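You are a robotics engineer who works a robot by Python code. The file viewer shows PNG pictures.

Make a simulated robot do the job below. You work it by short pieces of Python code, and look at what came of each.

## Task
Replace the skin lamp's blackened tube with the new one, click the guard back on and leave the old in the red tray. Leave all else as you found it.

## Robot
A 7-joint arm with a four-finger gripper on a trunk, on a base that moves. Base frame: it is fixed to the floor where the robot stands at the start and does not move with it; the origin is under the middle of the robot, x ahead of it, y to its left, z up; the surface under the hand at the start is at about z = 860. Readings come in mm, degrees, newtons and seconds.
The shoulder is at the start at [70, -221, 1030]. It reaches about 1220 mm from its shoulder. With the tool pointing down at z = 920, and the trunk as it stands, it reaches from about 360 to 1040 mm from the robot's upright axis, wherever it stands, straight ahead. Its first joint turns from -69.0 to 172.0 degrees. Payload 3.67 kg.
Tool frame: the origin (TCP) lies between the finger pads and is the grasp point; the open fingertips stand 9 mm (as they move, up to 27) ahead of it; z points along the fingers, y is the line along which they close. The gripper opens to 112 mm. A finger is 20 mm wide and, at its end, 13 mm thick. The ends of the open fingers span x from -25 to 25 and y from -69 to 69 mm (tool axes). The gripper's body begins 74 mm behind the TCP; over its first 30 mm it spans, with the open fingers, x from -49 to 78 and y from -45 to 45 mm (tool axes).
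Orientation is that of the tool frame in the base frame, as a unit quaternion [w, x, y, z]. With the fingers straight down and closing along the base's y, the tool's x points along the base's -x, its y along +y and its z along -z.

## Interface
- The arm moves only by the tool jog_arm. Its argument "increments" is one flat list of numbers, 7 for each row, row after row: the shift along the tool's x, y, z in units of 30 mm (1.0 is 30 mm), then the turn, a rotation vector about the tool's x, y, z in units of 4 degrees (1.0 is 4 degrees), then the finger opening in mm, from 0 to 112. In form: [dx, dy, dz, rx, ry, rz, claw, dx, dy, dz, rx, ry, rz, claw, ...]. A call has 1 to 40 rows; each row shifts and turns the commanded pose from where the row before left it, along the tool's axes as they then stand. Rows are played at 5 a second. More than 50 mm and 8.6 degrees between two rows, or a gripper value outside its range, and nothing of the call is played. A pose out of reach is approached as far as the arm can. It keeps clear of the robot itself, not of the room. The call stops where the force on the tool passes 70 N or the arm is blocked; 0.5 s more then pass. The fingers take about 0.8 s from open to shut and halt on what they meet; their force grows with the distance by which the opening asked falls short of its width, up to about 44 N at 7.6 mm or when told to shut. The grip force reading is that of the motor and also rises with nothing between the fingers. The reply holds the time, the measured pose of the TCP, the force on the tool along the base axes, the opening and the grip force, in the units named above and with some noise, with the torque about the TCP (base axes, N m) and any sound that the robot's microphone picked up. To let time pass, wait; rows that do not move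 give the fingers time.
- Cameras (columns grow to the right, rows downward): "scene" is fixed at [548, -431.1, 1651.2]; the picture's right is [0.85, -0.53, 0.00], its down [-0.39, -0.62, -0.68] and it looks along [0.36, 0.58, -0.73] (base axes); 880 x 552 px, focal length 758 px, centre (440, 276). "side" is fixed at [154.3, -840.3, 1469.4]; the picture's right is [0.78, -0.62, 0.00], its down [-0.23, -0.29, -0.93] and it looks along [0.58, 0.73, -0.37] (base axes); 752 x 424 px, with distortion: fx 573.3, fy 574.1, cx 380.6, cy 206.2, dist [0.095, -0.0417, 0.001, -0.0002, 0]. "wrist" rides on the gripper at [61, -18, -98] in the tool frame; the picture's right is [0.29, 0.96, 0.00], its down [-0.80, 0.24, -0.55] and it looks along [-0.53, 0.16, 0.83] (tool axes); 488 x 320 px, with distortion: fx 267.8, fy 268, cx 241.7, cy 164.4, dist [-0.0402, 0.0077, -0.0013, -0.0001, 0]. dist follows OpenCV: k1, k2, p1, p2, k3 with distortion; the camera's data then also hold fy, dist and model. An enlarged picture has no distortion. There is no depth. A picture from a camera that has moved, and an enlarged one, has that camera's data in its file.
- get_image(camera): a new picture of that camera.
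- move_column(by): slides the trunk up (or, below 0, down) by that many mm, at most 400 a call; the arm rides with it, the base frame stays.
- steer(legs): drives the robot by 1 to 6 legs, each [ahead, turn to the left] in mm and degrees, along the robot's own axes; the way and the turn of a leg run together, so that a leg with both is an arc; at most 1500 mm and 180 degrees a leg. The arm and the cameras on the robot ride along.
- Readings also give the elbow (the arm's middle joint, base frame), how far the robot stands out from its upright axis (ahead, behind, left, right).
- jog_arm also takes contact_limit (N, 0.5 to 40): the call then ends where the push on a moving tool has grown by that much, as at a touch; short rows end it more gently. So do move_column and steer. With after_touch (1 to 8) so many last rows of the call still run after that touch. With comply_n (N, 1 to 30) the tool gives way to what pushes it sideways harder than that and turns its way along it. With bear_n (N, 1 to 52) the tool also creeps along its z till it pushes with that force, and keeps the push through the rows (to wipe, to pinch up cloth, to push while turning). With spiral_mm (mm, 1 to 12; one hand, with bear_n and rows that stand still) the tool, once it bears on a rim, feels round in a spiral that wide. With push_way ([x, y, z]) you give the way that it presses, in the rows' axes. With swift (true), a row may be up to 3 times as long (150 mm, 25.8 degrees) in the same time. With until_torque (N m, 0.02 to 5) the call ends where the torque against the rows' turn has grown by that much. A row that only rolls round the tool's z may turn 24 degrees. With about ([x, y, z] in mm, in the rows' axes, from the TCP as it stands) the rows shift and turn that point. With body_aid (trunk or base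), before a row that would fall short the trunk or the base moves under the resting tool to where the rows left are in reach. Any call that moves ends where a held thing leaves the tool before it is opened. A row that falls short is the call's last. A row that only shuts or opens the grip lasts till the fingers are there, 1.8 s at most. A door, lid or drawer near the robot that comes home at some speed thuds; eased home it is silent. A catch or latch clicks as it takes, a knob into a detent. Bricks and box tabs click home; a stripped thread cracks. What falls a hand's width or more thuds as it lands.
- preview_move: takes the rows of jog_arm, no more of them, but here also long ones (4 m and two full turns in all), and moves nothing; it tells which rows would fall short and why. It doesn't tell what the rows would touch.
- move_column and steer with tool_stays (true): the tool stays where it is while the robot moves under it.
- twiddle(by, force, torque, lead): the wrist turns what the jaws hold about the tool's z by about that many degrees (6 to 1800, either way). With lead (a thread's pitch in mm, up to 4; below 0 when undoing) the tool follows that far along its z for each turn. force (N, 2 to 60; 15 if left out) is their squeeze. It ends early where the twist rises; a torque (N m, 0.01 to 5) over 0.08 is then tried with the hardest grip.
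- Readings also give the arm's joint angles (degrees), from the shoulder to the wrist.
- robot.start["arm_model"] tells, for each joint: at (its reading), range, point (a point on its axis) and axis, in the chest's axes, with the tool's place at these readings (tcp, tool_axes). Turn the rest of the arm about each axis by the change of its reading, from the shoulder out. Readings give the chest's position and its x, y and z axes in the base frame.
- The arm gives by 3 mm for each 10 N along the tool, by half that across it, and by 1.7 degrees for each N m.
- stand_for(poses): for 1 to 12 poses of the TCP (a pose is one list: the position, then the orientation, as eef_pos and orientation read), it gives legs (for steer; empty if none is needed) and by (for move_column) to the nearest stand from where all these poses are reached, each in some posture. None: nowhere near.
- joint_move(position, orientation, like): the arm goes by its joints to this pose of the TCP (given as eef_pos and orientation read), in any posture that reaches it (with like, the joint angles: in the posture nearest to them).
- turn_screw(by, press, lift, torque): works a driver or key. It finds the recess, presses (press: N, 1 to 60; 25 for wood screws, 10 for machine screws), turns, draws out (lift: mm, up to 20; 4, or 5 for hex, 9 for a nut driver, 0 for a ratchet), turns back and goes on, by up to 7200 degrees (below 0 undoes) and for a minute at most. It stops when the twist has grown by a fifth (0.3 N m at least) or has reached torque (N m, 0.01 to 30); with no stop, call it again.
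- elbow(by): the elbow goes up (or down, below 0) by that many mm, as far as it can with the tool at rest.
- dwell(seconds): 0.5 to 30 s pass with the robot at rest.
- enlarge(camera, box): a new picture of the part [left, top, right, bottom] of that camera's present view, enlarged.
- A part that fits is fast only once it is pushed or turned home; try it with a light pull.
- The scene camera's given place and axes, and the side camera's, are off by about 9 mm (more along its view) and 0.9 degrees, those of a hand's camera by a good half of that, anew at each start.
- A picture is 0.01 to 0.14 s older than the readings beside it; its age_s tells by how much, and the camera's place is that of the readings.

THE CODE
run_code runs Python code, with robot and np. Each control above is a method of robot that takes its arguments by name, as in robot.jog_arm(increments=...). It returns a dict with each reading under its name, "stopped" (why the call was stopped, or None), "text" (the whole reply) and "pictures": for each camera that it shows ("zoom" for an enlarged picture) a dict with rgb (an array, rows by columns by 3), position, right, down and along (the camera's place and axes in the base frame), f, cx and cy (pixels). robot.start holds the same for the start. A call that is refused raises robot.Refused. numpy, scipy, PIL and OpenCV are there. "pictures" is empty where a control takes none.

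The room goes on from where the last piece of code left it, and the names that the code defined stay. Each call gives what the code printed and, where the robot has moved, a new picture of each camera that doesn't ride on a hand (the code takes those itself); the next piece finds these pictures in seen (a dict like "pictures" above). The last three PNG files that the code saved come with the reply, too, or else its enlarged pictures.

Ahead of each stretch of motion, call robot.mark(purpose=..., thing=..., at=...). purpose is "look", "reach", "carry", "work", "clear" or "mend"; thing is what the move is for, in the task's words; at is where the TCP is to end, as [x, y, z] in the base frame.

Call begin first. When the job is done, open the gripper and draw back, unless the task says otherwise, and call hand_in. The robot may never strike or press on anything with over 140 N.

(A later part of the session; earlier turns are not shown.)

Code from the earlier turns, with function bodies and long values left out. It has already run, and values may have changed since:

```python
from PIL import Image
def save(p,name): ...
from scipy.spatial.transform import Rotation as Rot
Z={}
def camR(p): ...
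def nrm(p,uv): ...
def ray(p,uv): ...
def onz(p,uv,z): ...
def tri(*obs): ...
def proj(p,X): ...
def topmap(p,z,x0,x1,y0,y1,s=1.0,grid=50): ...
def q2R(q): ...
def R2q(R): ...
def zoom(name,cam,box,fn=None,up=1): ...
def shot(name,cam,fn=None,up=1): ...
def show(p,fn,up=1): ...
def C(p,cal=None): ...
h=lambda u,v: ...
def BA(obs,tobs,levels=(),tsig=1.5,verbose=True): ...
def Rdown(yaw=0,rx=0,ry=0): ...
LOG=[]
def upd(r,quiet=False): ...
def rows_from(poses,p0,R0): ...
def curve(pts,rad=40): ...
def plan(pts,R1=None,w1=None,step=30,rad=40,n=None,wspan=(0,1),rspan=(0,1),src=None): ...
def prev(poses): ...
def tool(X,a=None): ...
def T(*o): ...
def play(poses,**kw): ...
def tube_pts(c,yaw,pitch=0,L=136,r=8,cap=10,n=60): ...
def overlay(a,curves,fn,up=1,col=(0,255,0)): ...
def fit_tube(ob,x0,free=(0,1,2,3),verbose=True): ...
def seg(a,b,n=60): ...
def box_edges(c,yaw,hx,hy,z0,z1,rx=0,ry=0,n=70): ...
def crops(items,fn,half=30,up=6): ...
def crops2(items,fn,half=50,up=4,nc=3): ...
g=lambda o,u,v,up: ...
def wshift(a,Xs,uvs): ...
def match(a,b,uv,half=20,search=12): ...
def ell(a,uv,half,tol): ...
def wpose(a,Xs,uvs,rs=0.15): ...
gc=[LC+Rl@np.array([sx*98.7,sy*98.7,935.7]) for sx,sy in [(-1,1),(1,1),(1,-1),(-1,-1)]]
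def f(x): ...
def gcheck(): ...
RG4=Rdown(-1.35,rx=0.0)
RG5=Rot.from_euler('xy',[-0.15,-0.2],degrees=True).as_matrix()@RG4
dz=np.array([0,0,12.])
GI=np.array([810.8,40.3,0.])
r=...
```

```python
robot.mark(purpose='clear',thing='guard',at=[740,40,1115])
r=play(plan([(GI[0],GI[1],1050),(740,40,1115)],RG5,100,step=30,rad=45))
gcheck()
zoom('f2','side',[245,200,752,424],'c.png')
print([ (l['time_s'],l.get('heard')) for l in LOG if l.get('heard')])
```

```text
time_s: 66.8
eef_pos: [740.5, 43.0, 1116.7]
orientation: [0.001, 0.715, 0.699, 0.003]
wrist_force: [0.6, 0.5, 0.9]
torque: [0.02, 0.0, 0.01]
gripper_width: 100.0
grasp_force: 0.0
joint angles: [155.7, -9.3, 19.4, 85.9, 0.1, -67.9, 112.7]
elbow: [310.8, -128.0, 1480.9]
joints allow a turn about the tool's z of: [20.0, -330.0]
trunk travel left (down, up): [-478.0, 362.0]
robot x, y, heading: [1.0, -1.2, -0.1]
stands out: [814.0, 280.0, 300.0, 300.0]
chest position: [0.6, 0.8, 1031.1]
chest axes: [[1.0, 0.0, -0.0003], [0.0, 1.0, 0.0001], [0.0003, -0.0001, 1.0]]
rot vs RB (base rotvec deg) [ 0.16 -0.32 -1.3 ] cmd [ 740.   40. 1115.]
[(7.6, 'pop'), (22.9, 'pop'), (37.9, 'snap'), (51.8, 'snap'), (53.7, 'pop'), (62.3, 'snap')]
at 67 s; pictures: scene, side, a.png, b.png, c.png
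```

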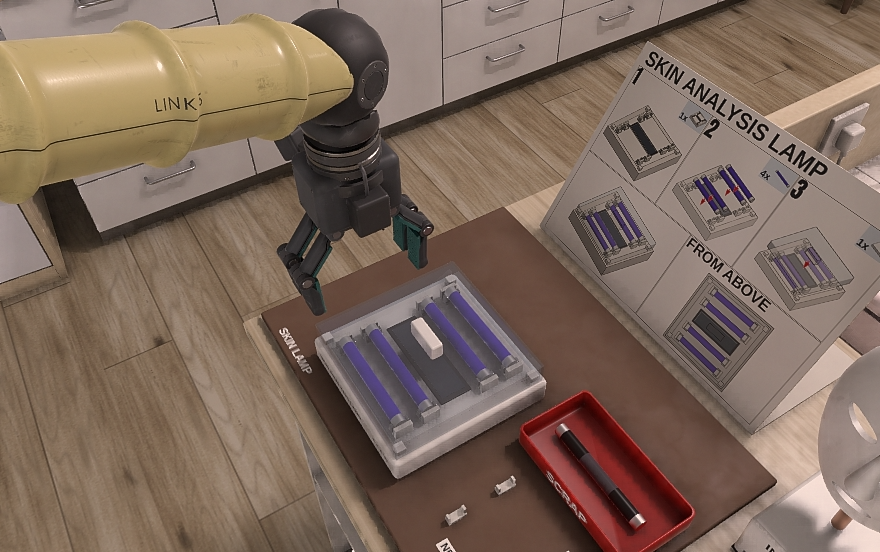

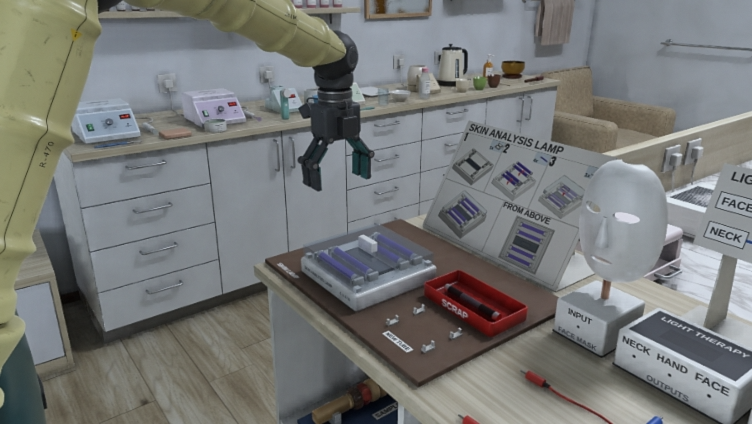

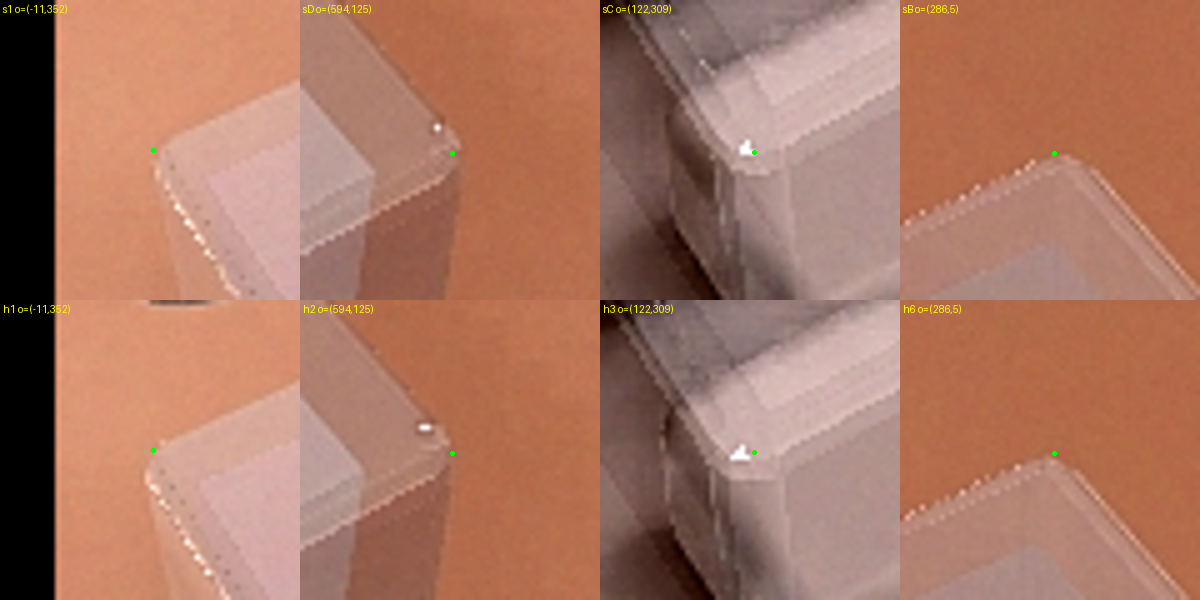

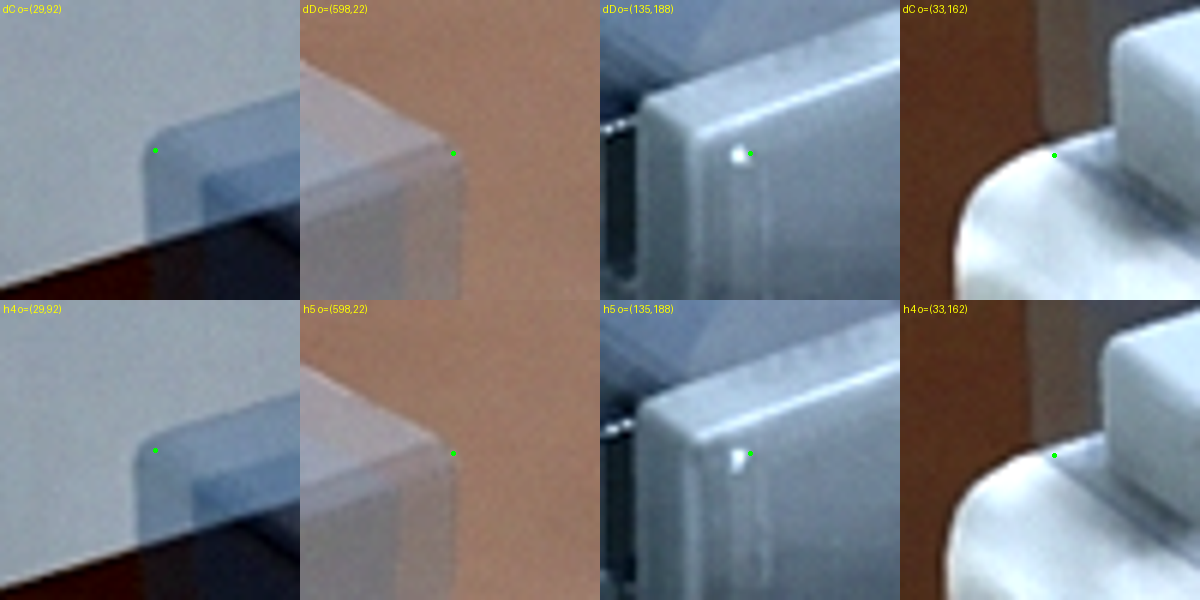

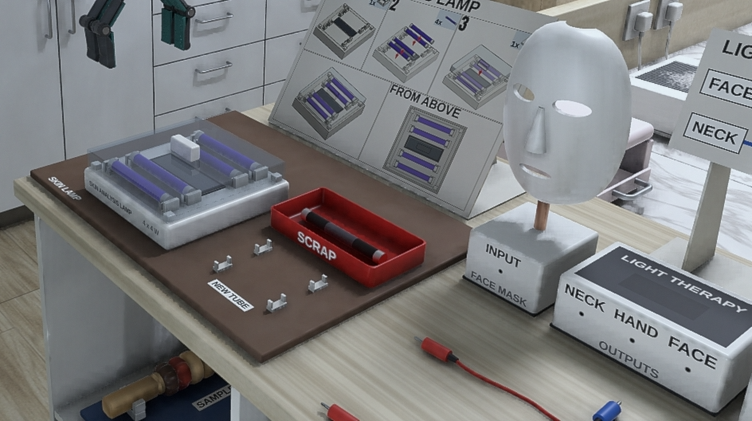

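```python
zoom('fA','scene',[320,290,467,382]);zoom('fG','side',[440,325,620,424]);zoom('fL','scene',[290,240,720,552],'c.png')
Image.fromarray(np.vstack([np.hstack([Z['sA']['rgb'][150:420,50:550],Z['sC']['rgb'][:270,:500]]),np.hstack([Z['fA']['rgb'][150:420,50:550],Z['h3']['rgb'][:270,:500]])])).save('a.png')
Image.fromarray(np.vstack([Z['dG']['rgb'],Z['fG']['rgb']])).save('b.png')
```

```text
at 67 s; pictures: c.png, a.png, b.png
```

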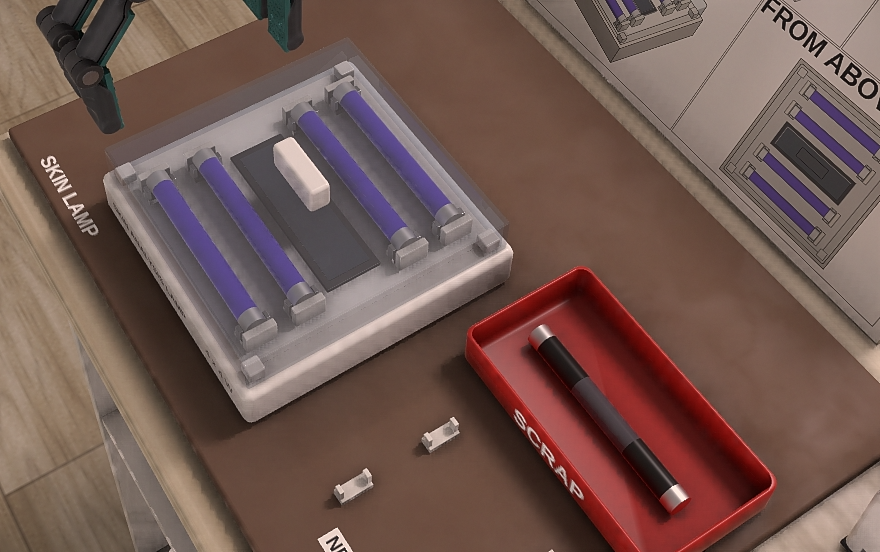

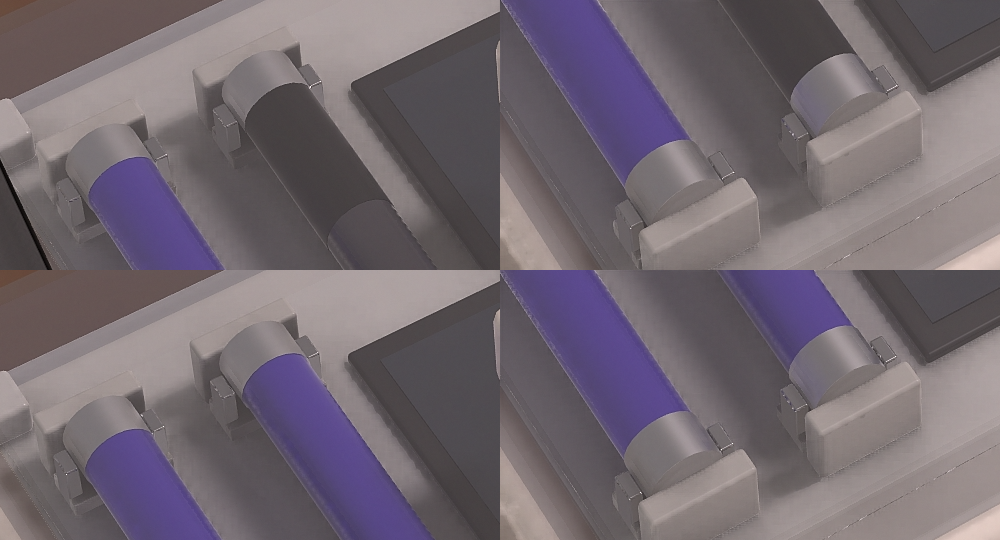

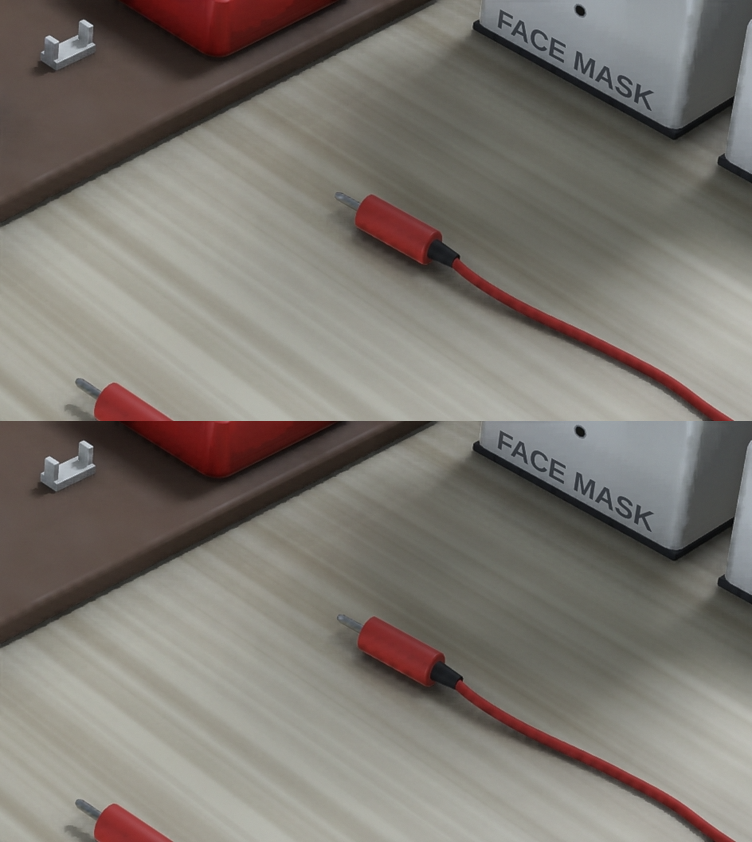

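Request:
hand_in()

```text
Handed in.
```

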